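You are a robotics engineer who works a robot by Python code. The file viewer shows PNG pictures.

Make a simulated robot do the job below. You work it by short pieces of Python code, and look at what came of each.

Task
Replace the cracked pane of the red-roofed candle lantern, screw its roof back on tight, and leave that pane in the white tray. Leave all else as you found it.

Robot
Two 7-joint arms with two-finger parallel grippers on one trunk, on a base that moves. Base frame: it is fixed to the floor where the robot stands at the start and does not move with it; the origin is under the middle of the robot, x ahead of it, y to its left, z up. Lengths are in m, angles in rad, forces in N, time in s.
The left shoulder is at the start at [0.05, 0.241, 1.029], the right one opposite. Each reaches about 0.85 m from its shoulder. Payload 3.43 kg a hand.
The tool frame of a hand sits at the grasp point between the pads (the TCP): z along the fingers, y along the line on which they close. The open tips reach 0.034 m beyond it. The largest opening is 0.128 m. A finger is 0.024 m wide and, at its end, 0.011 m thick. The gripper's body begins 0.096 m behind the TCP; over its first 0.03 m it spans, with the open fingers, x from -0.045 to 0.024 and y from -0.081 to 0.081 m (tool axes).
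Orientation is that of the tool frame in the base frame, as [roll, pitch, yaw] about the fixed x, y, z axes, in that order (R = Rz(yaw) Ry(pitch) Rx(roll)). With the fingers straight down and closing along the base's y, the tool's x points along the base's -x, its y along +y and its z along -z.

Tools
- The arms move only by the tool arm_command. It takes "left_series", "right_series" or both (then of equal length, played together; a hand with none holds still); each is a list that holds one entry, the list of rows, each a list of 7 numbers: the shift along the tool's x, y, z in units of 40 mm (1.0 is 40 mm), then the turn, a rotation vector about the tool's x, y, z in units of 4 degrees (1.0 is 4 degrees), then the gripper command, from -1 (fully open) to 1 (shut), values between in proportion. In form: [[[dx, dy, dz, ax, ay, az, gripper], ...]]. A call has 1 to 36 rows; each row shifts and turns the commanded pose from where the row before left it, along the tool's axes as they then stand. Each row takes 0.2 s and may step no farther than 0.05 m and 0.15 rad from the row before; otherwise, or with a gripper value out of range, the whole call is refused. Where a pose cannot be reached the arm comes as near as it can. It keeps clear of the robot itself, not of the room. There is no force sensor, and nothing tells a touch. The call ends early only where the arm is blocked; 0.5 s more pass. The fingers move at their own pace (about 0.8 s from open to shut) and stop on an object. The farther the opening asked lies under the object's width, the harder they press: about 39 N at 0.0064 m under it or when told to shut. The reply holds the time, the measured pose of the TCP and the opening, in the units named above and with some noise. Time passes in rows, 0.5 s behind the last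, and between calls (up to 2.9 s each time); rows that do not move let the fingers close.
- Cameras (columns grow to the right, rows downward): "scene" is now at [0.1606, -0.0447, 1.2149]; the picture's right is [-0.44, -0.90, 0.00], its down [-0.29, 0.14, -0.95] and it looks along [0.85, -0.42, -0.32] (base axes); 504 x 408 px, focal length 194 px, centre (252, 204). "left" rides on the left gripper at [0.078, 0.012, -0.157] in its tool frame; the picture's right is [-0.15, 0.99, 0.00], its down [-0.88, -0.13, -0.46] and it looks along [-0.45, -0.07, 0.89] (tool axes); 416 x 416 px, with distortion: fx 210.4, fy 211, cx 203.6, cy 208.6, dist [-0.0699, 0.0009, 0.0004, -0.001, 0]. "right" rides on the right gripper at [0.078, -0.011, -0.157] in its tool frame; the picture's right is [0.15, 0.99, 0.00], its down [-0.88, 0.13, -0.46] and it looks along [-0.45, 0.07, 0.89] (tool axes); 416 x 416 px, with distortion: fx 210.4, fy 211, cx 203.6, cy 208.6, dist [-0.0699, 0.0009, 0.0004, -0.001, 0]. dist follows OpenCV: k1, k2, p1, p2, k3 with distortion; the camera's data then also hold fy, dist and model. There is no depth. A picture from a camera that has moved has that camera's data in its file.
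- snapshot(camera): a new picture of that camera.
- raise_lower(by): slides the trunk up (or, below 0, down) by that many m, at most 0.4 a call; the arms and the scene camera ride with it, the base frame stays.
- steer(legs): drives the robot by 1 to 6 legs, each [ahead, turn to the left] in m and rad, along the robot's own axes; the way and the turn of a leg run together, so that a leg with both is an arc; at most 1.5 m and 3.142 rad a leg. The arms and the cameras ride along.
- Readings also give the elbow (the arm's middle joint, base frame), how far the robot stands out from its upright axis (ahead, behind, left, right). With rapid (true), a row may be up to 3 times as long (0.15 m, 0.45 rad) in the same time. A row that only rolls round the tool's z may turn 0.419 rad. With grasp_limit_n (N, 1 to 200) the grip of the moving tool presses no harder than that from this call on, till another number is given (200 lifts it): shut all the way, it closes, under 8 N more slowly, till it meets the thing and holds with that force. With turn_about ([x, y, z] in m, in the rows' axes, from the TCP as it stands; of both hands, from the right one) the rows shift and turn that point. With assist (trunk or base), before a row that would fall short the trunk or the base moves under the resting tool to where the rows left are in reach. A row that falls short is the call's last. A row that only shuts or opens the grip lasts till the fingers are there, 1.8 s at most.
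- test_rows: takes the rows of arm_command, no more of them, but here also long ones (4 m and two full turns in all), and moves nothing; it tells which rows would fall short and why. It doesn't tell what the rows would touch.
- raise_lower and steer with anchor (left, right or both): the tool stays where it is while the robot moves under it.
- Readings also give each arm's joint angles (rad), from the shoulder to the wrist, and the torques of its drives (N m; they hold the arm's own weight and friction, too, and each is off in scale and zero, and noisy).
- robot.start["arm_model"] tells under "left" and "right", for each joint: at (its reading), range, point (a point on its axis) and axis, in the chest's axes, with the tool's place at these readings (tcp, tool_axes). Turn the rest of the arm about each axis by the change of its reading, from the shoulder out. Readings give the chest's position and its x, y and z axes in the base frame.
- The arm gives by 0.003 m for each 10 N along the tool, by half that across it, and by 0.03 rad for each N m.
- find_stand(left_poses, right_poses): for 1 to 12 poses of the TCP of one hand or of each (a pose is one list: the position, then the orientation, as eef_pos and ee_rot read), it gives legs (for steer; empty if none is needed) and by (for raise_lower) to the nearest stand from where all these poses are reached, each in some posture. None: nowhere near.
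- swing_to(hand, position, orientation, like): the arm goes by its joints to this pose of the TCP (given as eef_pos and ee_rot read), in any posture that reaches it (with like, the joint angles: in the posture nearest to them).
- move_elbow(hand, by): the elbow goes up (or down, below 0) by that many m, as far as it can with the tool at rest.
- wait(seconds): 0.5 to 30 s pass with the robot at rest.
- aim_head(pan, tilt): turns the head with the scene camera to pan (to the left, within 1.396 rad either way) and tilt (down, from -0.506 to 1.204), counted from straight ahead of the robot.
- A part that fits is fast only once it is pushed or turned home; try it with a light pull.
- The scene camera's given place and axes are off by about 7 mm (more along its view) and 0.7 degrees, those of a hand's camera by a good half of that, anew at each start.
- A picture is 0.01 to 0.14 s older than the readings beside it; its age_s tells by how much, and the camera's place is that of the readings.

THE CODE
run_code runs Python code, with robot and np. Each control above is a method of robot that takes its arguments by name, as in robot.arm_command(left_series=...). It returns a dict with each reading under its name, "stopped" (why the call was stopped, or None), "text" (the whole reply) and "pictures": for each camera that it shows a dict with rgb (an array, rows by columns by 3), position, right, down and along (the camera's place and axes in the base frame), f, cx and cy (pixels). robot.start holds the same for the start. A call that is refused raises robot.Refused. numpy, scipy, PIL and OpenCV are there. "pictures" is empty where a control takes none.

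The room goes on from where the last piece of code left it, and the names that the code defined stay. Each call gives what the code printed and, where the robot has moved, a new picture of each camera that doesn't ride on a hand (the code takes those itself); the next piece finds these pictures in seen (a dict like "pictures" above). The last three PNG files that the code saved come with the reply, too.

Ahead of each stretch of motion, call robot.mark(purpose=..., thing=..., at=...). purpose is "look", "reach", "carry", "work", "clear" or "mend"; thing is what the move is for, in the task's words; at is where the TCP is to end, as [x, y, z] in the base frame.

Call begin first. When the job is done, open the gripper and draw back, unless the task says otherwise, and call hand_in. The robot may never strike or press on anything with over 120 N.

Request:
begin()

```text
The code runs in /workdir/runs/start0.
time_s: 0.0
left_eef_pos: [0.3701, -0.0313, 1.1318]
left_ee_rot: [3.141, -0.001, -3.141]
left_finger_gap: 0.1279
left_joint angles: [2.267, -0.002, -1.374, 1.096, 2.159, -2.011, 1.306]
left_joint torques: [11.95, 3.72, 4.56, -2.49, 0.09, 0.07, 0.09]
left_elbow: [0.2829, 0.2209, 1.23]
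right_eef_pos: [0.2781, -0.3402, 1.1781]
right_ee_rot: [-3.142, -0.001, -3.141]
right_finger_gap: 0.1281
right_joint angles: [0.154, 2.449, 0.469, 1.569, -0.576, 2.011, -2.749]
right_joint torques: [3.97, 5.21, 3.05, -4.02, -0.05, -0.02, -0.01]
right_elbow: [0.0309, -0.4309, 1.2726]
trunk travel left (down, up): [-0.2, 0.201]
robot x, y, heading: [0.0027, 0.0001, 0.0]
stands out: [0.416, 0.28, 0.293, 0.504]
chest position: [-0.0001, 0.0003, 1.0297]
chest axes: [[1.0, 0.0, 0.0], [0.0, 1.0, 0.0], [0.0, 0.0, 1.0]]
head pan, tilt: [-0.457, 0.323]
at 0 s; pictures: scene
```

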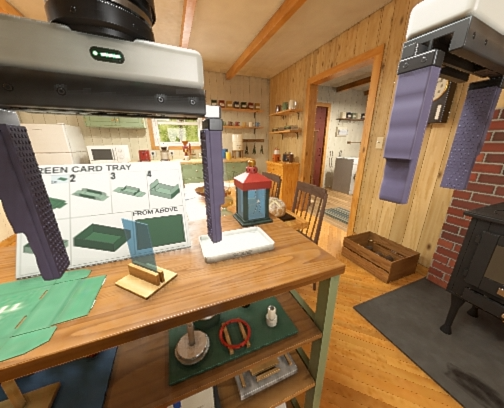

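```python
import json, numpy as np
from PIL import Image
for k,v in robot.start.items():
    if k not in('pictures','text'): print(k, v)
print(robot.start['text'])
for k,v in robot.start['pictures'].items():
    print(k,{a:(b if a!='rgb' else b.shape) for a,b in v.items()})
def save(p,name,scale=2,crop=None):
    im=Image.fromarray(p['rgb'].astype(np.uint8))
    if crop: im=im.crop(crop)
    im=im.resize((int(im.width*scale),int(im.height*scale)),Image.BICUBIC)
    im.save(name)
P={}
for c in ['scene','left','right']:
    r=robot.snapshot(camera=c)
    P[c]=r['pictures'][c]
    print({a:(b if a!='rgb' else b.shape) for a,b in P[c].items()})
    save(P[c],c+'.png',2.5)
```

```text
stopped None
time_s 0.0
left_eef_pos [0.3701, -0.0313, 1.1318]
left_ee_rot [3.141, -0.001, -3.141]
left_finger_gap 0.1279
left_joint angles [2.267, -0.002, -1.374, 1.096, 2.159, -2.011, 1.306]
left_joint torques [11.95, 3.72, 4.56, -2.49, 0.09, 0.07, 0.09]
left_elbow [0.2829, 0.2209, 1.23]
right_eef_pos [0.2781, -0.3402, 1.1781]
right_ee_rot [-3.142, -0.001, -3.141]
right_finger_gap 0.1281
right_joint angles [0.154, 2.449, 0.469, 1.569, -0.576, 2.011, -2.749]
right_joint torques [3.97, 5.21, 3.05, -4.02, -0.05, -0.02, -0.01]
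right_elbow [0.0309, -0.4309, 1.2726]
trunk travel left (down, up) [-0.2, 0.201]
robot x, y, heading [0.0027, 0.0001, 0.0]
stands out [0.416, 0.28, 0.293, 0.504]
chest position [-0.0001, 0.0003, 1.0297]
chest axes [[1.0, 0.0, 0.0], [0.0, 1.0, 0.0], [0.0, 0.0, 1.0]]
head pan, tilt [-0.457, 0.323]
arm_model {'left': {'at': [2.26666, -0.00209, -1.3734, 1.09694, 2.15932, -2.0101, 1.30586], 'range': [[-1.15192, 2.96706], [-0.40143, 2.56563], [-2.56563, 2.56563], [0.03491, 2.51327], [-2.86234, 2.86234], [-2.00713, 2.00713], [-3.00197, 3.00197]], 'point': [[0.05, 0.1767, 0.0], [0.05, 0.2411, 0.0], [0.1214, 0.2409, 0.0596], [0.2854, 0.2209, 0.2017], [0.3229, 0.1459, 0.2526], [0.3713, -0.0323, 0.3393], [0.3713, -0.0323, 0.2843]], 'axis': [[0.0, -1.0, 0.0], [-0.6411, 0.0, 0.7675], [-0.7675, 0.0022, -0.6411], [0.6283, -0.196, -0.7528], [-0.237, 0.8735, -0.4252], [-0.9651, -0.2618, 0.0], [0.0, 0.0, 1.0]], 'slides': [False, False, False, False, False, False, False], 'tcp': [0.3713, -0.0323, 0.1033], 'tool_axes': [[-1.0, 0.0, 0.0], [0.0, 1.0, 0.0], [0.0, 0.0, -1.0]]}, 'right': {'at': [0.15446, 2.44782, 0.47019, 1.56835, -0.57561, 2.00992, -2.74872], 'range': [[-1.15192, 2.96706], [-0.40143, 2.56563], [-2.56563, 2.56563], [0.03491, 2.51327], [-2.86234, 2.86234], [-2.00713, 2.00713], [-3.00197, 3.00197]], 'point': [[0.05, -0.1768, 0.0], [0.05, -0.2412, 0.0], [0.039, -0.3006, 0.0707], [0.0301, -0.4324, 0.244], [0.1079, -0.4119, 0.3], [0.2785, -0.3412, 0.3867], [0.2784, -0.3411, 0.3317]], 'axis': [[0.0, -1.0, 0.0], [-0.9881, 0.0, -0.1538], [-0.1183, -0.6394, 0.7597], [-0.5353, 0.6854, 0.4935], [0.836, 0.3467, 0.4253], [-0.3835, 0.9235, 0.001], [-0.0003, 0.0009, -1.0]], 'slides': [False, False, False, False, False, False, False], 'tcp': [0.2784, -0.341, 0.1507], 'tool_axes': [[-1.0, -0.0007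, 0.0003], [-0.0007, 1.0, 0.0009], [-0.0003, 0.0009, -1.0]]}}
time_s: 0.0
left_eef_pos: [0.3701, -0.0313, 1.1318]
left_ee_rot: [3.141, -0.001, -3.141]
left_finger_gap: 0.1279
left_joint angles: [2.267, -0.002, -1.374, 1.096, 2.159, -2.011, 1.306]
left_joint torques: [11.95, 3.72, 4.56, -2.49, 0.09, 0.07, 0.09]
left_elbow: [0.2829, 0.2209, 1.23]
right_eef_pos: [0.2781, -0.3402, 1.1781]
right_ee_rot: [-3.142, -0.001, -3.141]
right_finger_gap: 0.1281
right_joint angles: [0.154, 2.449, 0.469, 1.569, -0.576, 2.011, -2.749]
right_joint torques: [3.97, 5.21, 3.05, -4.02, -0.05, -0.02, -0.01]
right_elbow: [0.0309, -0.4309, 1.2726]
trunk travel left (down, up): [-0.2, 0.201]
robot x, y, heading: [0.0027, 0.0001, 0.0]
stands out: [0.416, 0.28, 0.293, 0.504]
chest position: [-0.0001, 0.0003, 1.0297]
chest axes: [[1.0, 0.0, 0.0], [0.0, 1.0, 0.0], [0.0, 0.0, 1.0]]
head pan, tilt: [-0.457, 0.323]
scene {'position': array([ 0.1606, -0.0447,  1.2149]), 'right': array([-0.4418, -0.8971,  0.    ]), 'down': array([-0.2854,  0.1406, -0.948 ]), 'along': array([ 0.8505, -0.4189, -0.3181]), 'f': 194.5, 'cx': 252.0, 'cy': 204.0, 'age_s': 0.037, 'rgb': (408, 504, 3)}
right {'position': array([ 0.2002, -0.3525,  1.3373]), 'right': array([-1.485e-01,  9.889e-01,  9.000e-04]), 'down': array([0.88  , 0.1317, 0.4564]), 'along': array([ 0.4512,  0.0684, -0.8898]), 'f': 210.4, 'cx': 203.6, 'cy': 208.6, 'fy': 211.0, 'dist': array([-0.0699,  0.0009,  0.0004, -0.001 ,  0.    ]), 'model': 'radial', 'age_s': 0.018, 'rgb': (416, 416, 3)}
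left {'position': array([ 0.2943, -0.0207,  1.2878]), 'right': array([ 1.465e-01,  9.892e-01, -6.000e-04]), 'down': array([ 0.8806, -0.1302,  0.4555]), 'along': array([ 0.4506, -0.0672, -0.8902]), 'f': 210.4, 'cx': 203.6, 'cy': 208.6, 'fy': 211.0, 'dist': array([-0.0699,  0.0009,  0.0004, -0.001 ,  0.    ]), 'model': 'radial', 'age_s': 0.047, 'rgb': (416, 416, 3)}
{'position': array([ 0.1606, -0.0447,  1.2149]), 'right': array([-0.4418, -0.8971,  0.    ]), 'down': array([-0.2854,  0.1406, -0.948 ]), 'along': array([ 0.8505, -0.4189, -0.3181]), 'f': 194.5, 'cx': 252.0, 'cy': 204.0, 'age_s': 0.037, 'rgb': (408, 504, 3)}
{'position': array([ 0.2943, -0.0207,  1.2878]), 'right': array([ 1.465e-01,  9.892e-01, -6.000e-04]), 'down': array([ 0.8806, -0.1302,  0.4555]), 'along': array([ 0.4506, -0.0672, -0.8902]), 'f': 210.4, 'cx': 203.6, 'cy': 208.6, 'fy': 211.0, 'dist': array([-0.0699,  0.0009,  0.0004, -0.001 ,  0.    ]), 'model': 'radial', 'age_s': 0.047, 'rgb': (416, 416, 3)}
{'position': array([ 0.2002, -0.3525,  1.3373]), 'right': array([-1.485e-01,  9.889e-01,  9.000e-04]), 'down': array([0.88  , 0.1317, 0.4564]), 'along': array([ 0.4512,  0.0684, -0.8898]), 'f': 210.4, 'cx': 203.6, 'cy': 208.6, 'fy': 211.0, 'dist': array([-0.0699,  0.0009,  0.0004, -0.001 ,  0.    ]), 'model': 'radial', 'age_s': 0.018, 'rgb': (416, 416, 3)}
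at 0 s; pictures: scene.png, left.png, right.png
```

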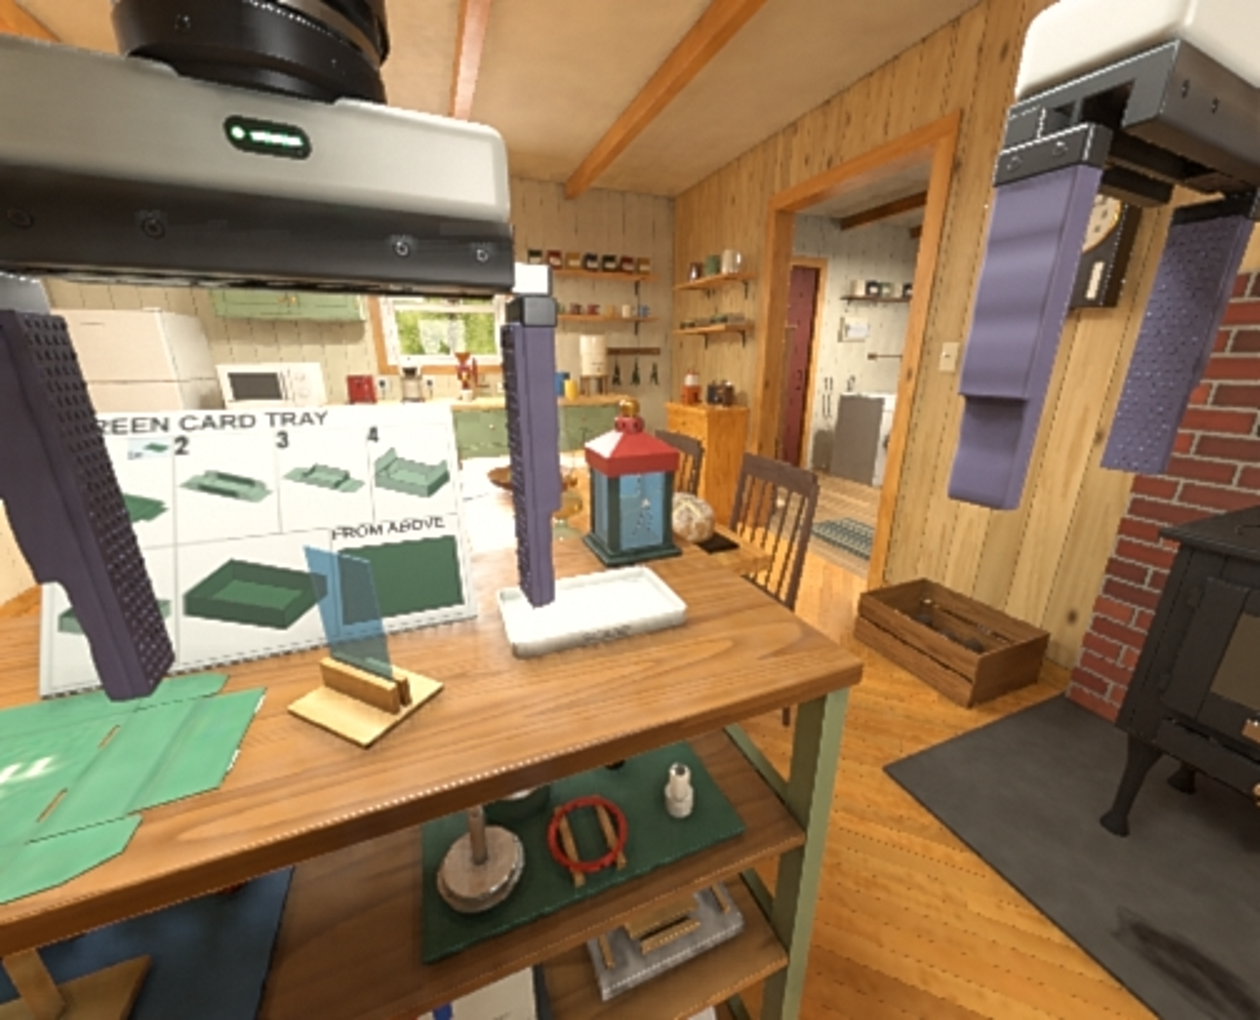

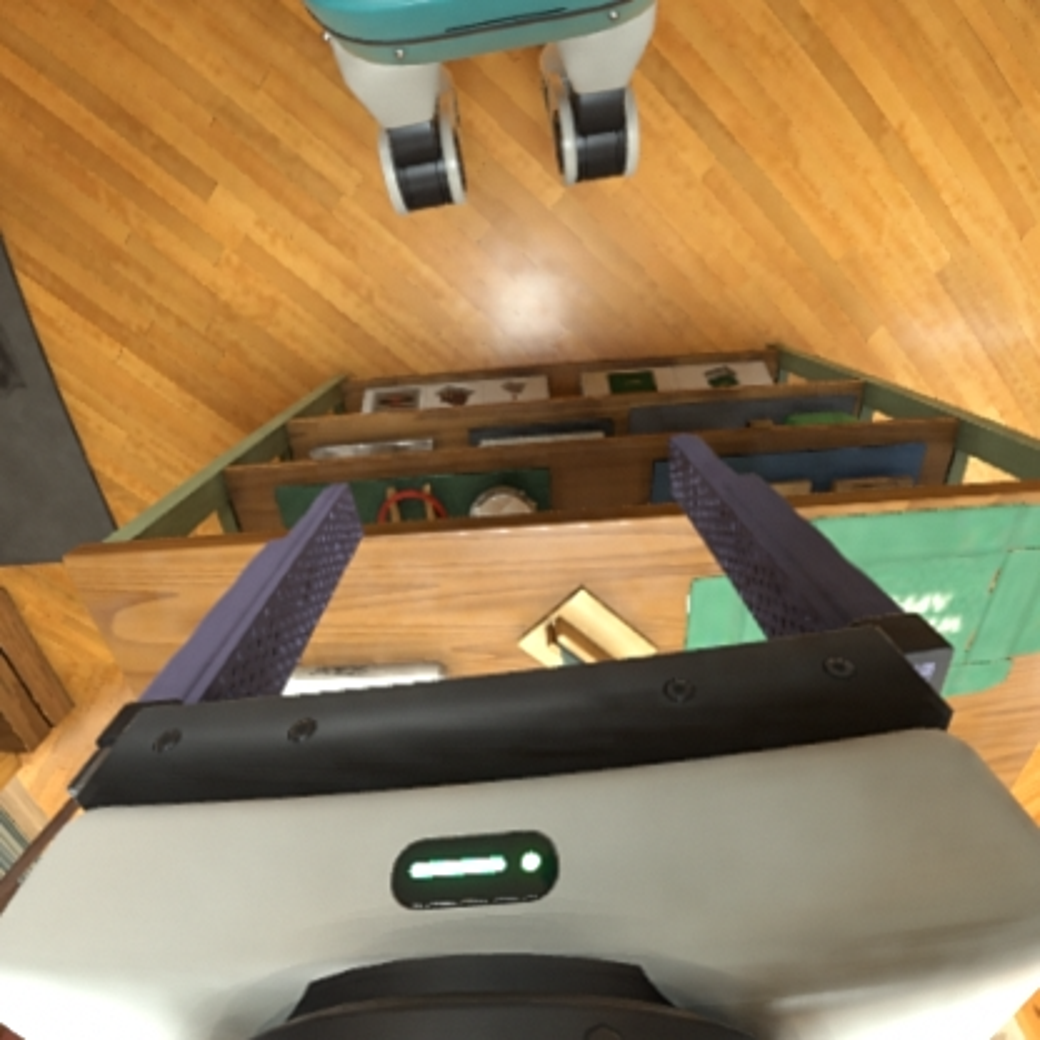

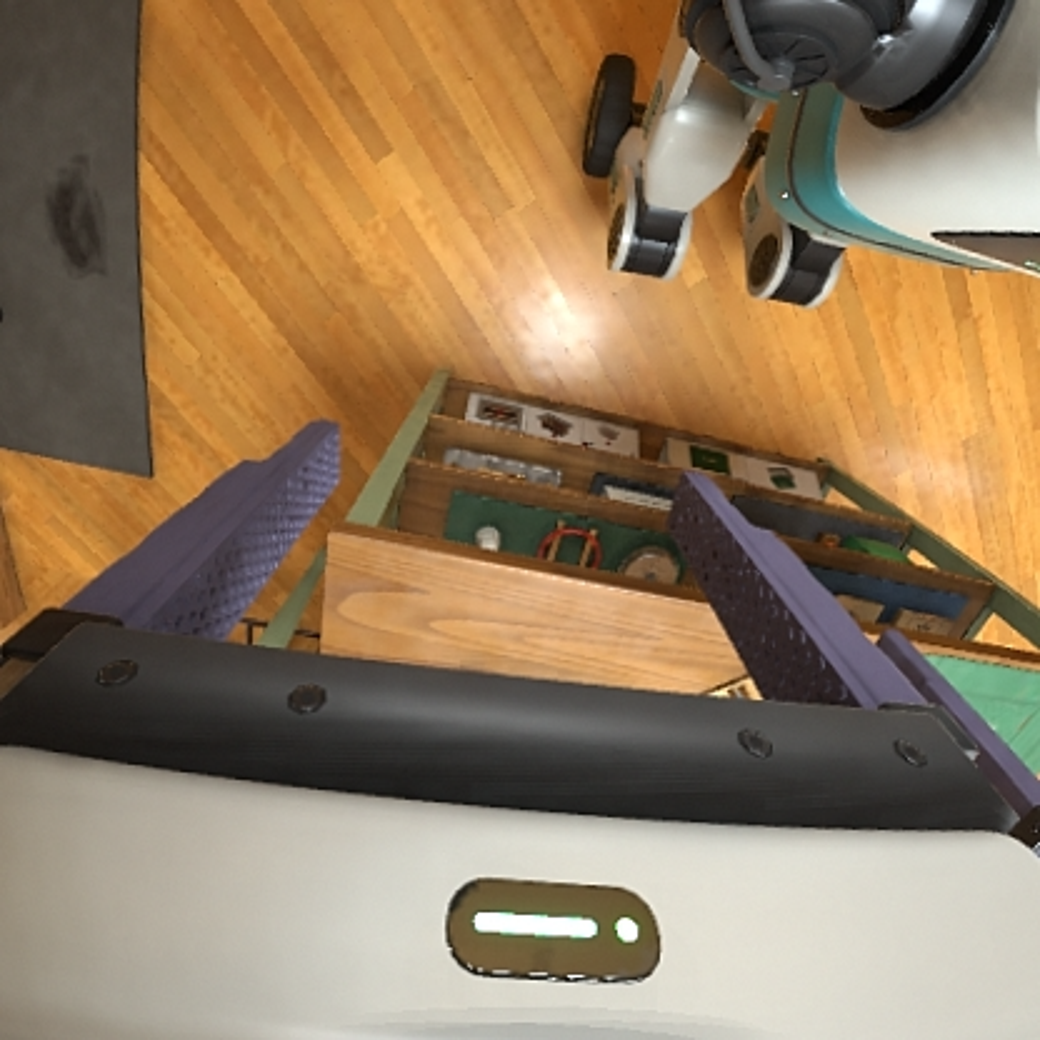

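```python
def snap(c,n=1):
    ps=[robot.snapshot(camera=c)['pictures'][c] for i in range(n)]
    p=dict(ps[-1]); p['rgb']=np.mean([q['rgb'].astype(float) for q in ps],0)
    return p
p0=snap('scene',6)
save(p0,'a.png',9,(205,145,315,270))
save(p0,'b.png',9,(100,205,195,310))
```

```text
at 0 s; pictures: a.png, b.png
```

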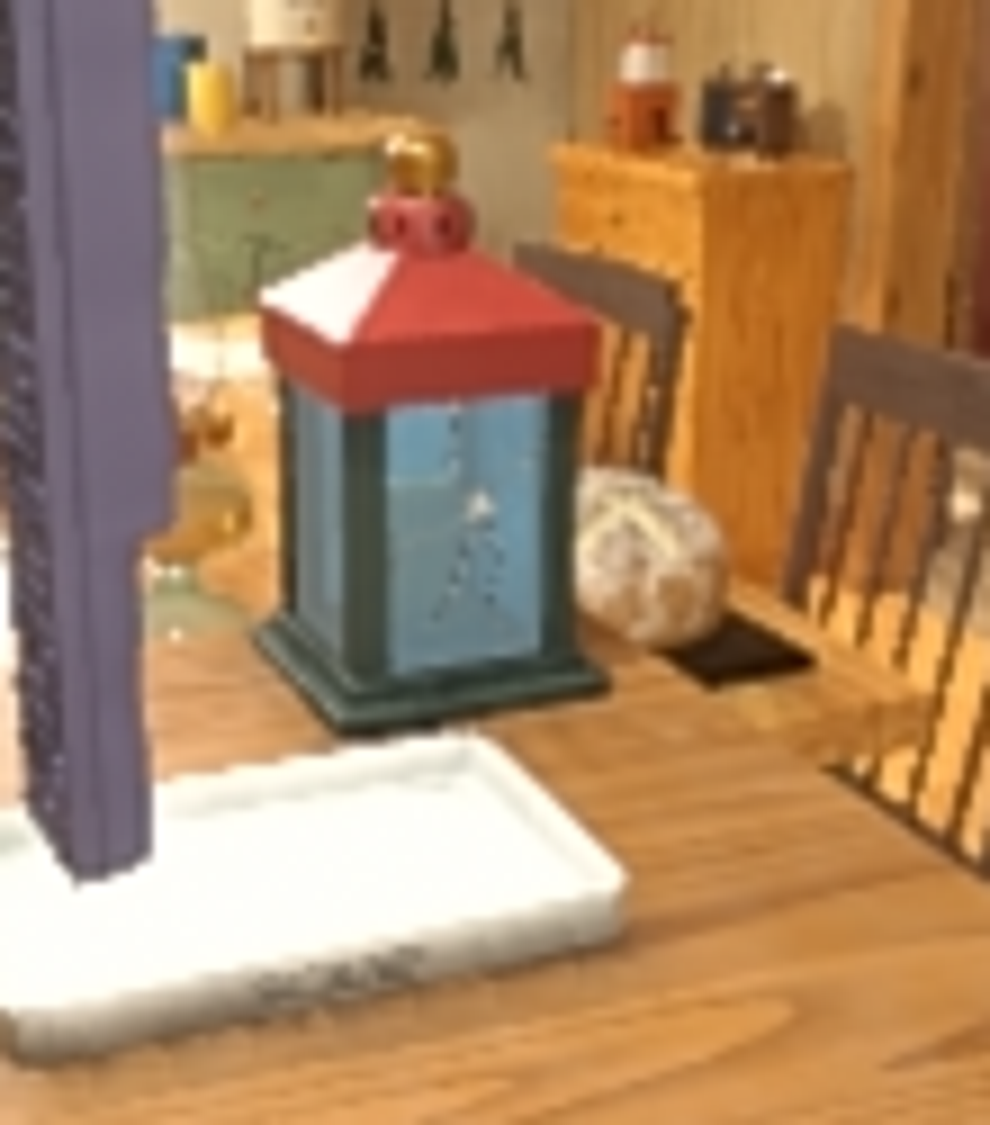

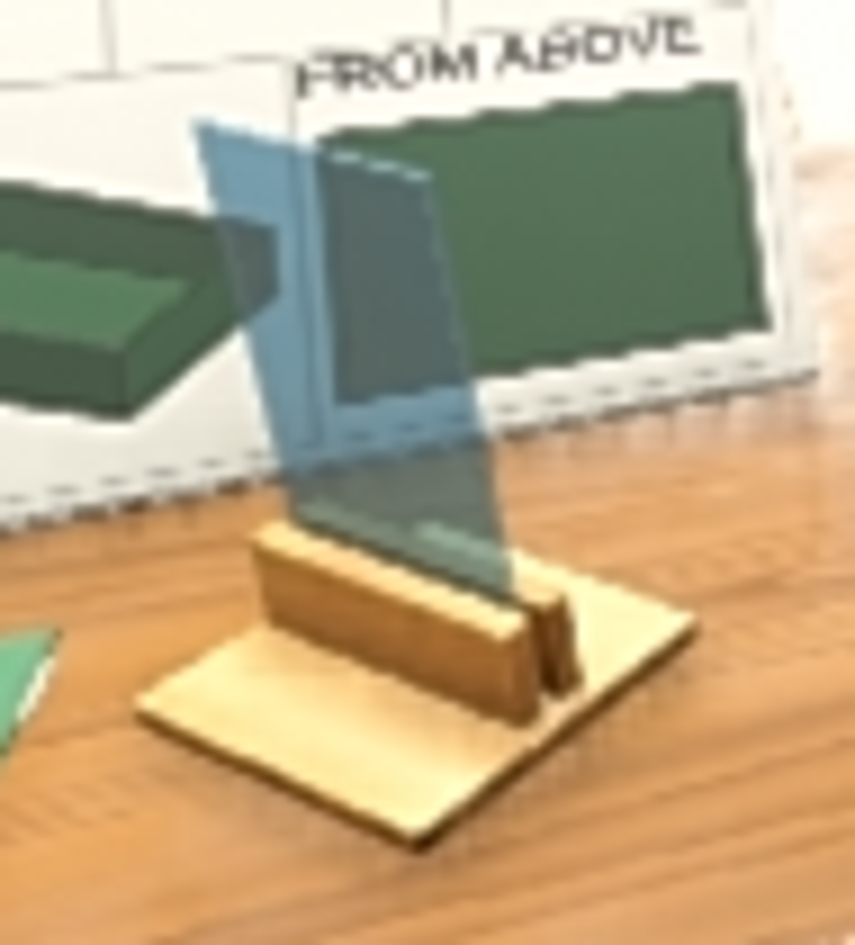

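```python
import cv2
from scipy.spatial.transform import Rotation as Rot
from scipy.optimize import least_squares
np.set_printoptions(precision=4,suppress=True)
def Kof(p): return np.array([[p['f'],0,p['cx']],[0,p.get('fy',p['f']),p['cy']],[0,0,1.]])
def Rc(p):
    M=np.array([p['right'],p['down'],p['along']],float).T
    U,_,Vt=np.linalg.svd(M); return U@Vt
def ray(p,uv):
    d=np.array(p.get('dist',np.zeros(5)),float)
    n=cv2.undistortPointsIter(np.array([[uv]],float),Kof(p),d,None,None,(3,50,1e-9))[0,0]
    v=Rc(p)@np.array([n[0],n[1],1.]); return np.array(p['position'],float),v/np.linalg.norm(v)
def proj(p,X):
    X=np.atleast_2d(np.array(X,float)); Xc=(X-np.array(p['position']))@Rc(p)
    d=np.array(p.get('dist',np.zeros(5)),float)
    return cv2.projectPoints(Xc,np.zeros(3),np.zeros(3),Kof(p),d)[0][:,0]
def onz(p,uv,z):
    o,v=ray(p,uv); return o+v*(z-o[2])/v[2]
def tri(obs):
    A=np.zeros((3,3));b=np.zeros(3)
    for p,uv in obs:
        o,v=ray(p,uv); M=np.eye(3)-np.outer(v,v); A+=M;b+=M@o
    X=np.linalg.solve(A,b)
    return X,[np.round(proj(p,X)[0]-np.array(uv),1) for p,uv in obs]
def uvs(x,y,s,x0=0,y0=0): return (x0+(x+.5)/s-.5, y0+(y+.5)/s-.5)
S,L,Rr=P['scene'],P['left'],P['right']
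print('corner',tri([(S,uvs(861,662,2.5)),(L,uvs(64,556,2.5)),(Rr,uvs(329,532,2.5))]))
print('stand near corner',tri([(S,uvs(415,835,9,100,205)),(L,uvs(582,587,2.5))]))
print('stand right corner',tri([(S,uvs(697,618,9,100,205)),(L,uvs(518,642,2.5))]))
print('green corner',tri([(S,uvs(266,689,2.5)),(L,uvs(688,655,2.5))]))
```

```text
corner (array([ 0.4795, -0.4995,  0.8628]), [array([-1.6,  0.1]), array([-1.5, -0.6]), array([-0.4, -0. ])])
stand near corner (array([0.5759, 0.0104, 0.8801]), [array([ 2.6, -1.3]), array([ 2.2, -0.8])])
stand right corner (array([ 0.6332, -0.0597,  0.8788]), [array([ 1.2, -0.6]), array([ 1.3, -0.4])])
green corner (array([0.6407, 0.0926, 0.9182]), [array([-0.6,  0.2]), array([-0.5,  0.1])])
at 0 s; pictures: none, as the robot has not moved
```

```python
zt=0.865
A=lambda x,y: uvs(x,y,9,205,145)
B=lambda x,y: uvs(x,y,9,100,205)
for n,uv in dict(lb_near=A(338,735),lb_right=A(610,695),lb_left=A(252,645),tray_fr=A(620,935),tray_fl=A(20,1062),).items(): print(n,onz(S,uv,zt))
for n,uv in dict(tray_fr=A(625,885),tray_br=A(475,730),tray_fl=A(10,1015),tray_bl=uvs(498,590,2.5)).items(): print(n,onz(S,uv,zt+.02))
for n,uv in dict(n=B(415,845),r=B(697,628),l=B(135,712)).items(): print(n,onz(S,uv,zt))
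for n,uv in dict(c=uvs(861,662,2.5),e=uvs(0,915,2.5),r=A(830,765),board=uvs(478,615,2.5),boardl=uvs(42,698,2.5)).items(): print(n,onz(S,uv,zt))
c=(onz(S,A(610,695),zt)+onz(S,A(252,645),zt))/2;print(c)
def atxy(p,uv,xy):
    o,v=ray(p,uv); t=(np.array(xy[:2])-o[:2])@v[:2]/(v[:2]@v[:2]); return o+t*v
for uv in [A(422,130),A(422,165),A(422,198),A(422,245)]: print(atxy(S,uv,c))
```

```text
lb_near [ 0.8501 -0.3378  0.865 ]
lb_right [ 0.8333 -0.4767  0.865 ]
lb_left [ 0.9728 -0.3415  0.865 ]
tray_fr [ 0.6425 -0.3625  0.865 ]
tray_fl [ 0.6634 -0.1421  0.865 ]
tray_fr [ 0.6437 -0.3646  0.885 ]
tray_br [ 0.7886 -0.3778  0.885 ]
tray_fl [ 0.6614 -0.1398  0.885 ]
tray_bl [ 0.806  -0.1501  0.885 ]
n [0.5892 0.0181 0.865 ]
r [ 0.6464 -0.0564  0.865 ]
l [0.6786 0.0903 0.865 ]
c [ 0.476  -0.5013  0.865 ]
e [0.5358 0.2278 0.865 ]
r [ 0.7228 -0.5244  0.865 ]
board [ 0.7834 -0.1165  0.865 ]
boardl [0.8139 0.3248 0.865 ]
[ 0.903  -0.4091  0.865 ]
[ 0.9036 -0.408   1.1349]
[ 0.9036 -0.408   1.119 ]
[ 0.9036 -0.408   1.1038]
[ 0.9036 -0.408   1.0818]
at 0 s; pictures: none, as the robot has not moved
```

```python
U=lambda x,y: uvs(x,y,2.5)
for n,uv in dict(hearth=U(886,768),hearth2=U(1065,695),hearth3=U(1170,1015),crate1=U(856,640),crate2=U(968,707),crate3=U(1040,680),stoveleg=U(1113,833),chairleg=U(786,724),door=U(868,590)).items(): print(n,onz(S,uv,0))
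for n,uv in dict(hearth=U(152,476),h2=U(140,5),leg=U(440,370),).items(): print(n,onz(Rr,uv,0))
for n,uv in dict(legR=U(343,377),legL=U(772,345)).items(): print(n,onz(L,uv,0))
print('wheelR',tri([(L,U(432,208)),(Rr,U(645,276))]))
print('wheelL',tri([(L,U(600,180)),(Rr,U(785,303))]))
print(onz(Rr,U(605,115),0.08))
down=lambda yaw:[np.pi,0,yaw]
print(robot.find_stand(right_poses=[[0.903,-0.409,1.12,np.pi,0,np.pi]]))
print(robot.find_stand(left_poses=[[0.903,-0.409,1.12,np.pi,0,np.pi]]))
```

```text
hearth [ 0.8536 -1.2533  0.    ]
hearth2 [ 0.7843 -2.1373  0.    ]
hearth3 [ 0.2209 -1.2285  0.    ]
crate1 [ 1.3751 -1.7432  0.    ]
crate2 [ 0.9041 -1.7512  0.    ]
crate3 [ 0.8716 -2.1534  0.    ]
stoveleg [ 0.4471 -1.6049  0.    ]
chairleg [ 1.1278 -1.1102  0.    ]
door [ 1.673  -2.1876  0.    ]
hearth [ 0.8827 -1.2694  0.    ]
h2 [-0.2015 -1.1873  0.    ]
leg [ 0.4816 -0.4856  0.    ]
legR [ 0.4944 -0.4616  0.    ]
legL [0.5661 0.5759 0.    ]
wheelR (array([ 0.2007, -0.1253,  0.3829]), [array([ 0.1, -2.2]), array([-0.9,  1.7])])
wheelL (array([0.1995, 0.1312, 0.3751]), [array([ 0.3, -2.1]), array([-1. ,  1.5])])
[-0.0911 -0.2023  0.08  ]
{'stopped': None, 'text': 'legs: [[0.0, -1.107], [0.3354, 0.0], [0.0, 2.154]]\nby: 0.2', 'legs': [[0.0, -1.107], [0.3354, 0.0], [0.0, 2.154]], 'by': 0.2, 'pictures': {}}
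{'stopped': None, 'text': 'legs: [[0.0, -0.942], [1.0201, 0.0], [0.0, 0.942]]\nby: 0.0', 'legs': [[0.0, -0.942], [1.0201, 0.0], [0.0, 0.942]], 'by': 0.0, 'pictures': {}}
at 0 s; pictures: scene
```

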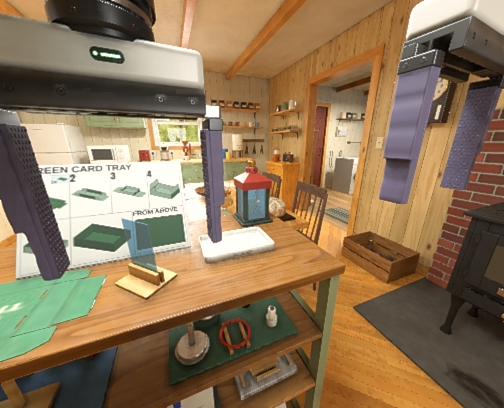

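```python
AM=robot.start['arm_model']
def fk(h,q,full=False):
    m=AM[h]; R=np.eye(3); t=np.zeros(3); pts=[];axs=[]
    for i in range(7):
        p=np.array(m['point'][i]); a=np.array(m['axis'][i]); a=a/np.linalg.norm(a)
        pts.append(R@p+t); axs.append(R@a)
        Ri=Rot.from_rotvec(a*(q[i]-m['at'][i])).as_matrix()
        t=R@(p-Ri@p)+t; R=R@Ri
    T=np.array(m['tool_axes']).T
    U_,_,Vt=np.linalg.svd(T);T=U_@Vt
    pos=R@np.array(m['tcp'])+t
    return (pos,R@T,np.array(pts),np.array(axs)) if full else (pos,R@T)
def ik(h,pos,R,q0,w=0.0,it=100):
    lo,hi=np.array(AM[h]['range']).T
    q=np.clip(np.array(q0,float),lo,hi)
    for k in range(it):
        p,Rq,pts,axs=fk(h,q,True)
        e=np.r_[pos-p,0.3*Rot.from_matrix(R@Rq.T).as_rotvec()]
        if np.linalg.norm(e)<2e-5: break
        J=np.vstack([np.cross(axs,p-pts).T,0.3*axs.T])
        free=np.ones(7,bool)
        for _ in range(3):
            Jf=J*free
            dq=Jf.T@np.linalg.solve(Jf@Jf.T+1e-4*np.eye(6),e)
            bad=((q<=lo+1e-6)&(dq<0))|((q>=hi-1e-6)&(dq>0))
            if not bad.any(): break
            free&=~bad
        n=np.abs(dq).max()
        if n>0.3: dq*=0.3/n
        q=np.clip(q+dq,lo,hi)
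    return q,np.linalg.norm(e)
def Rz(a): return Rot.from_euler('z',a).as_matrix()
def tochest(st,pos,R):
    x,y,th,z=st
    return Rz(-th)@(np.array(pos)-np.array([x,y,z])),Rz(-th)@R
def Rdown(yaw): # yaw 0: camera on the -x side
    return Rz(yaw)@np.diag([-1.,1,-1])
rng=np.random.default_rng(0)
def ikall(h,st,pos,R,n=12):
    p,Rr_=tochest(st,pos,R); lo,hi=np.array(AM[h]['range']).T; out=[]
    for i in range(n):
        q,e=ik(h,p,Rr_,AM[h]['at'] if i==0 else rng.uniform(lo,hi),it=60)
        if e<5e-4: out.append(q)
    return out
for h in ['left','right']:
    q=np.array(AM[h]['at']);q[3]=0.035
    p,R,pts,axs=fk(h,q,True); print(np.linalg.norm(pts[5]-pts[1]),np.linalg.norm(pts[5]-p))
    for a in [0.2,0.4,0.6,0.8,1.0]:
        q[3]=a;p,R,pts,axs=fk(h,q,True); print(a,round(np.linalg.norm(pts[5]-pts[1]),4),end='; ')
def P6(pos,R): return list(map(float,pos))+list(map(float,Rot.from_matrix(R).as_euler('xyz')))
def Rax(z,y):
    z=np.array(z,float);z/=np.linalg.norm(z);y=np.array(y,float);y-=z*(y@z);y/=np.linalg.norm(y);return np.array([np.cross(y,z),y,z]).T
fin=P6([0.903,-0.409,1.12],Rdown(0));pane=P6([0.85,-0.405,1.03],Rdown(np.pi/2));paneup=P6([0.85,-0.405,1.19],Rdown(np.pi/2));spare=P6([0.66,0.02,1.0],Rdown(0.7))
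hold=P6([0.88,-0.40,0.95],Rax([1,-0.1,-0.3],[0,-1,0]))
print()
print(robot.find_stand(right_poses=[fin,pane,paneup,spare])['text'])
print(robot.find_stand(right_poses=[fin,pane,paneup,spare],left_poses=[hold])['text'])
print(robot.find_stand(right_poses=[fin],left_poses=[hold])['text'])
print(robot.find_stand(left_poses=[fin,pane,paneup,spare])['text'])
print(robot.find_stand(left_poses=[fin],right_poses=[hold])['text'])
print(robot.find_stand(left_poses=[fin,pane,paneup],right_poses=[fin])['text'])
```

```text
0.6106566599884049 0.23600000000000002
0.2 0.611; 0.4 0.6058; 0.6 0.5946; 0.8 0.5774; 1.0 0.5545; 0.610559718476428 0.23600010593217957
0.2 0.6109; 0.4 0.6058; 0.6 0.5946; 0.8 0.5774; 1.0 0.5545; 
legs: [[0.0, -1.107], [0.3354, 0.0], [0.0, 2.154]]
by: 0.2
legs: None
by: None
legs: [[0.0, -0.885], [1.066, 0.0], [0.0, 2.456]]
by: 0.0
legs: [[0.0, -1.25], [0.4743, 0.0], [0.0, 0.202]]
by: 0.2
legs: [[0.0, -0.885], [1.066, 0.0], [0.0, -0.686]]
by: 0.1
legs: [[0.0, -0.885], [1.066, 0.0], [0.0, 1.932]]
by: 0.2
at 0 s; pictures: scene
```

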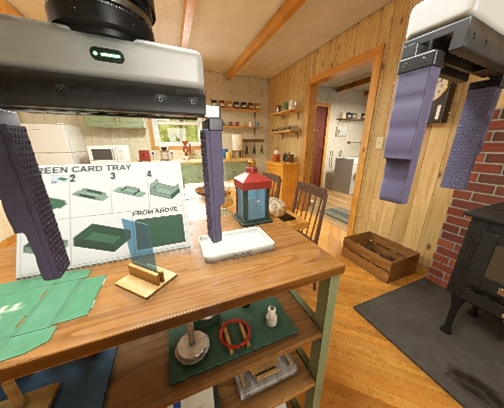

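```python
print('wheel outer',onz(Rr,U(585,130),0.1),onz(Rr,U(585,130),0.2),onz(Rr,U(595,178),0.1),onz(Rr,U(620,55),0.1))
cs=np.array([0.66,0.016])
print('spare top',atxy(S,B(195,120),cs+0.04*np.array([.778,.628])),atxy(S,B(430,178),cs-0.04*np.array([.778,.628])))
lo,hi=np.array(AM['left']['range']).T
def margin(q): return np.minimum(q-lo,hi-q)
ly=-0.06
def Rh(yaw,dip,s=1): # horizontal-ish hand, camera on top
    z=np.array([np.cos(yaw)*np.cos(dip),np.sin(yaw)*np.cos(dip),-np.sin(dip)]); return Rax(z,s*np.array([np.sin(yaw),-np.cos(yaw),0]))
print(Rh(np.pi/2,0))
def Rlay(yaw,dip,s):
    z=np.array([np.cos(yaw)*np.cos(dip),np.sin(yaw)*np.cos(dip),-np.sin(dip)]); return Rax(z,[0,0,s])
tests=[('fin','left',[0.903,-0.409,1.12],Rdown(0.5)),('pane','left',[0.85,-0.405,1.04],Rdown(np.pi/2+ly)),('paneup','left',[0.85,-0.405,1.22],Rdown(np.pi/2+ly)),
('spare','left',[0.66,0.016,1.02],Rdown(0.68)),('spareup','left',[0.66,0.016,1.06],Rdown(0.68)),('lay+','left',[0.72,-0.34,0.94],Rlay(1.5,0.45,1)),('lay-','left',[0.72,-0.34,0.94],Rlay(1.5,0.45,-1)),
('hold','right',[0.90,-0.44,0.96],Rh(np.pi/2+ly,0.0)),('hold20','right',[0.90,-0.44,0.96],Rh(np.pi/2+ly,0.35)),('prehold','right',[0.895,-0.53,0.96],Rh(np.pi/2+ly,0.0))]
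for st in [(0.56,-0.80,0.26,1.21),(0.50,-0.79,0.2,1.21),(0.6,-0.80,0.35,1.21)]:
    print(st)
    for n,h,pos,R in tests:
        qs=ikall(h,st,pos,R,10)
        if qs:
            q=max(qs,key=lambda q:margin(q)[:6].min()); print('  ',n,len(qs),np.round(q,2),round(margin(q)[:6].min(),2))
        else: print('  ',n,'none')
```

```text
wheel outer [-0.0544 -0.2385  0.1   ] [-0.0338 -0.2478  0.2   ] [ 0.0259 -0.2018  0.1   ] [-0.1908 -0.1967  0.1   ]
spare top [0.6902 0.0466 1.0336] [ 0.6289 -0.0099  1.0303]
[[ 0.  1.  0.]
 [ 0. -0.  1.]
 [ 1.  0. -0.]]
(0.56, -0.8, 0.26, 1.21)
   fin 3 [ 1.91  1.   -1.53  1.79  1.83 -1.84  1.08] 0.17
   pane 4 [ 1.96  1.2  -1.79  2.07  1.76 -1.63  2.12] 0.38
   paneup 4 [ 2.81  0.86 -2.4   1.77  2.29 -1.69  1.87] 0.15
   spare 7 [-0.48  1.9  -0.1   0.74 -0.92  1.42  2.75] 0.59
   spareup 8 [-0.62  2.17 -0.62  0.69 -0.21  1.37  2.52] 0.39
   lay+ 3 [-0.5  -0.4  -0.04  2.5   1.88  1.22  2.48] 0.0
   lay- 2 [-0.5  -0.36 -0.05  2.5   1.88  1.25 -0.65] 0.01
   hold 6 [ 0.91  0.1  -1.62  1.48 -1.32 -0.25 -0.89] 0.51
   hold20 6 [ 1.42  0.02 -1.96  1.61 -0.19 -0.38 -1.41] 0.42
   prehold 5 [ 0.6   0.36 -1.32  1.78 -0.26 -0.04 -2.21] 0.73
(0.5, -0.79, 0.2, 1.21)
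   fin 5 [ 1.9   0.91 -1.57  1.63  1.79 -1.82  1.04] 0.18
   pane 7 [ 1.94  1.11 -1.81  1.93  1.76 -1.61  2.11] 0.4
   paneup 7 [ 2.26  0.94 -1.72  1.62 -1.13  1.96 -1.09] 0.05
   spare 5 [1.86 0.73 1.73 0.73 1.16 1.5  2.18] 0.51
   spareup 6 [ 1.96  0.74  1.69  0.68 -2.05 -1.56 -0.92] 0.45
   lay+ 3 [ 1.76  0.61 -2.55  2.38  1.03 -2.    1.63] 0.0
   lay- 4 [-0.31 -0.19 -0.12  2.38  1.88  1.53 -0.59] 0.13
   hold 6 [ 0.92  0.06 -1.53  1.29  0.72  0.18 -2.91] 0.46
   hold20 5 [ 1.32  0.04 -1.81  1.42  0.3  -0.15 -2.05] 0.44
   prehold 4 [ 0.98  0.35 -1.65  1.6  -2.01 -0.25 -0.13] 0.75
(0.6, -0.8, 0.35, 1.21)
   fin 6 [ 1.98  0.96 -1.62  1.86  1.88 -1.78  1.07] 0.22
   pane 4 [-0.61  2.15  0.66  2.13  1.96 -1.3   2.02] 0.38
   paneup 4 [-0.57  2.19  1.12  1.82 -0.95  1.83 -1.16] 0.18
   spare 8 [1.96 0.71 1.89 0.75 0.94 1.42 2.11] 0.59
   spareup 8 [2.1  0.72 1.93 0.7  0.77 1.46 2.17] 0.55
   lay+ none
   lay- none
   hold 4 [ 0.87  0.18 -1.64  1.64 -1.01 -0.39 -1.25] 0.58
   hold20 5 [ 1.01  0.15 -1.57  1.77  0.16 -0.58 -2.22] 0.55
   prehold 6 [ 0.33  0.37 -1.13  1.93  0.32 -0.15 -3.  ] 0.58
at 0 s; pictures: none, as the robot has not moved
```

```python
def ikm(h,st,pos,R,q0,iters=25):
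    # ik with null-space push away from limits
    p,Rr_=tochest(st,pos,R); q,e=ik(h,p,Rr_,q0)
    if e>5e-4: return q,e
    for k in range(iters):
        _,_,pts,axs=fk(h,q,True); J=np.vstack([np.cross(axs,p-pts).T,0.3*axs.T])
        n=np.linalg.svd(J)[2][-1]
        cost=lambda q: np.sum(1/(margin(q)[:6]+0.05))
        best=q
        for s in (0.1,-0.1):
            q2,e2=ik(h,p,Rr_,q+s*n,it=10)
            if e2<5e-4 and cost(q2)<cost(best)-1e-6: best=q2
        if best is q: break
        q=best
    return q,e
qf=np.array([1.9,0.95,-1.55,1.7,1.8,-1.83,1.05])
for st in [(0.46,-0.785,0.05,1.23),(0.50,-0.79,0.2,1.23),(0.52,-0.79,0.0,1.23),(0.54,-0.79,0.3,1.23)]:
    sh=np.array(st[:2])+Rz(st[2])[:2,:2]@[0.05,0.241]
    print(st,sh,'spare',np.linalg.norm(sh-cs))
    for n,h,pos,R in tests[:5]:
        q,e=ikm(h,st,pos,R,qf); print('  ',n,np.round(q,2),round(e,4),round(margin(q)[:6].min(),2))
    for yaw in (1.2,1.5,1.8):
      for dip in (0.45,0.8):
        d=np.array([np.cos(yaw),np.sin(yaw)])
        pos=np.r_[np.array([0.725,-0.258])+d*(0.09-0.17*np.cos(dip)),0.875+0.17*np.sin(dip)]
        R=Rlay(yaw,dip,1)
        q,e=ikm('left',st,pos,R,qf)
        if e>5e-4 : q,e=ikm('left',st,pos,Rlay(yaw,dip,-1),qf)
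        print('   lay',yaw,dip,np.round(q,2),round(e,4),round(margin(q)[:6].min(),2))
```

```text
(0.46, -0.785, 0.05, 1.23) [ 0.4979 -0.5418] spare 0.5808805016674284
   fin [ 2.1   1.04 -1.88  1.64  1.84 -1.7   1.03] 0.0 0.3
   pane [ 1.73  1.26 -1.61  1.93  1.66 -1.66  2.13] 0.0 0.35
   paneup [ 2.52  1.04 -2.1   1.67  2.05 -1.85  2.03] 0.0 0.16
   spare [ 0.38  1.67 -0.5   0.76  1.72 -1.56 -0.23] 0.0 0.45
   spareup [ 0.15  1.73 -0.25  0.73  1.75 -1.62 -0.24] 0.0 0.38
   lay 1.2 0.45 [ 2.15  2.45 -2.57  2.51 -0.11 -1.35  3.  ] 0.1072 0.0
   lay 1.2 0.8 [ 2.55  2.17 -2.57  2.51  0.43 -1.89  3.  ] 0.0324 0.0
   lay 1.5 0.45 [-0.28 -0.01  0.    2.34 -1.13 -1.67  2.64] 0.0 0.17
   lay 1.5 0.8 [ 1.69  1.53 -1.98  2.46  0.81 -1.95  0.78] 0.0 0.05
   lay 1.8 0.45 [ 1.77  0.78 -2.5   2.09  1.23 -1.95  1.55] 0.0 0.06
   lay 1.8 0.8 [ 2.07  1.32 -2.37  2.27  1.12 -1.95  1.09] 0.0 0.06
(0.5, -0.79, 0.2, 1.23) [ 0.5011 -0.5439] spare 0.5819764089073317
   fin [ 2.07  0.91 -1.86  1.66  1.88 -1.66  1.01] 0.0 0.35
   pane [ 1.78  1.12 -1.68  1.94  1.69 -1.62  2.12] 0.0 0.39
   paneup [ 2.48  0.92 -2.06  1.67  2.11 -1.78  1.99] 0.0 0.23
   spare [ 1.29  1.45 -1.08  0.75  1.39 -1.69 -0.24] 0.0 0.32
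   spareup [ 1.68  1.43 -1.38  0.71  1.36 -1.77 -0.26] 0.0 0.24
   lay 1.2 0.45 [ 2.1   2.35 -2.57  2.51 -0.07 -1.22  3.  ] 0.1175 0.0
   lay 1.2 0.8 [ 2.51  2.05 -2.57  2.51  0.53 -1.76  3.  ] 0.0445 0.0
   lay 1.5 0.45 [ 1.72  0.7  -2.57  2.35  0.91 -2.01  1.56] 0.0 0.0
   lay 1.5 0.8 [ 1.89  1.37 -2.21  2.47  0.84 -1.9   0.81] 0.0 0.04
   lay 1.8 0.45 [ 1.75  0.64 -2.46  2.1   1.23 -1.95  1.55] 0.0 0.06
   lay 1.8 0.8 [ 2.05  1.14 -2.37  2.28  1.15 -1.87  1.12] 0.0 0.13
(0.52, -0.79, 0.0, 1.23) [ 0.57  -0.549] spare 0.5721232384722719
   fin [ 2.24  1.3  -1.93  1.92  1.83 -1.78  1.12] 0.0 0.22
   pane [ 1.06  1.52 -0.88  2.18  1.65 -1.73  2.17] 0.0 0.27
   paneup [ 2.8   1.25 -2.23  1.9   2.07 -1.97  2.14] 0.0 0.04
   spare [ 0.91  1.87 -1.24  0.85  1.91 -1.47 -0.33] 0.0 0.54
   spareup [ 0.77  1.9  -1.06  0.82  1.92 -1.55 -0.34] 0.0 0.46
   lay 1.2 0.45 [ 2.07  2.57 -2.57  2.51 -0.21 -1.36  3.  ] 0.1032 0.0
   lay 1.2 0.8 [ 2.2   2.27 -2.29  2.51  0.47 -1.77  3.  ] 0.0676 0.0
   lay 1.5 0.45 [-0.56  0.41 -0.08  2.51 -0.89 -1.99  2.99] 0.0016 0.0
   lay 1.5 0.8 [ 2.54  2.44 -2.57  2.51  0.13 -2.01  3.  ] 0.0509 0.0
   lay 1.8 0.45 [-0.22 -0.15  0.16  2.31 -1.28 -1.77  2.68] 0.0 0.2
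   lay 1.8 0.8 [ 2.57  2.57 -2.57  2.51 -0.04 -2.01  3.  ] 0.0813 0.0
(0.54, -0.79, 0.3, 1.23) [ 0.5165 -0.545 ] spare 0.5790391514340769
   fin [ 2.07  0.86 -1.85  1.72  1.91 -1.64  1.02] 0.0 0.37
   pane [ 1.78  1.07 -1.67  1.99  1.7  -1.61  2.13] 0.0 0.4
   paneup [ 2.43  0.89 -1.97  1.73  2.13 -1.78  2.  ] 0.0 0.23
   spare [ 1.41  1.39 -1.22  0.78  1.41 -1.68 -0.25] 0.0 0.32
   spareup [ 1.77  1.38 -1.55  0.75  1.44 -1.75 -0.26] 0.0 0.26
   lay 1.2 0.45 [ 2.02  2.36 -2.57  2.51 -0.11 -1.08  3.  ] 0.1213 0.0
   lay 1.2 0.8 [ 2.48  1.98 -2.57  2.51  0.58 -1.68  3.  ] 0.0531 0.0
   lay 1.5 0.45 [-0.35  0.02 -0.2   2.39 -1.14 -1.61  2.63] 0.0 0.12
   lay 1.5 0.8 [-0.22  0.8   0.05  2.51  0.04 -2.01  3.  ] 0.0455 0.0
   lay 1.8 0.45 [ 1.74  0.56 -2.47  2.15  1.22 -1.94  1.6 ] 0.0 0.06
   lay 1.8 0.8 [ 2.03  1.08 -2.34  2.33  1.14 -1.86  1.13] 0.0 0.14
at 0 s; pictures: none, as the robot has not moved
```

```python
ST={}
def upd(r,show=True):
    global ST
    ST=r
    if show:
        print('stopped',r['stopped'])
        print(r['text'])
    return r
robot.mark(purpose="reach",thing="red-roofed candle lantern",at=[0.903,-0.409,1.12])
r=upd(robot.raise_lower(by=0.2))
p1=snap('scene',5); l1=snap('left',4); r1=snap('right',4)
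save(p1,'a.png',2.5);save(l1,'b.png',2.5);save(p1,'c.png',9,(205,190,315,310))
```

```text
stopped None
time_s: 3.0
left_eef_pos: [0.3712, -0.0332, 1.3312]
left_ee_rot: [3.141, -0.001, -3.141]
left_finger_gap: 0.1279
left_joint angles: [2.267, -0.003, -1.374, 1.096, 2.161, -2.011, 1.306]
left_joint torques: [12.1, 3.52, 4.72, -3.07, 0.11, -0.07, 0.0]
left_elbow: [0.2857, 0.2194, 1.4307]
right_eef_pos: [0.2775, -0.3413, 1.3791]
right_ee_rot: [-3.142, -0.001, -3.141]
right_finger_gap: 0.1281
right_joint angles: [0.155, 2.452, 0.468, 1.564, -0.574, 2.012, -2.752]
right_joint torques: [3.33, 5.88, 3.44, -4.47, 0.02, 0.07, -0.05]
right_elbow: [0.0283, -0.4309, 1.4742]
trunk travel left (down, up): [-0.4, 0.001]
robot x, y, heading: [0.0027, 0.0001, 0.0]
stands out: [0.416, 0.28, 0.293, 0.503]
chest position: [-0.0001, 0.0004, 1.2279]
chest axes: [[1.0, 0.0, -0.0001], [0.0, 1.0, 0.0], [0.0001, 0.0, 1.0]]
head pan, tilt: [-0.457, 0.325]
at 3 s; pictures: scene, a.png, b.png, c.png
```

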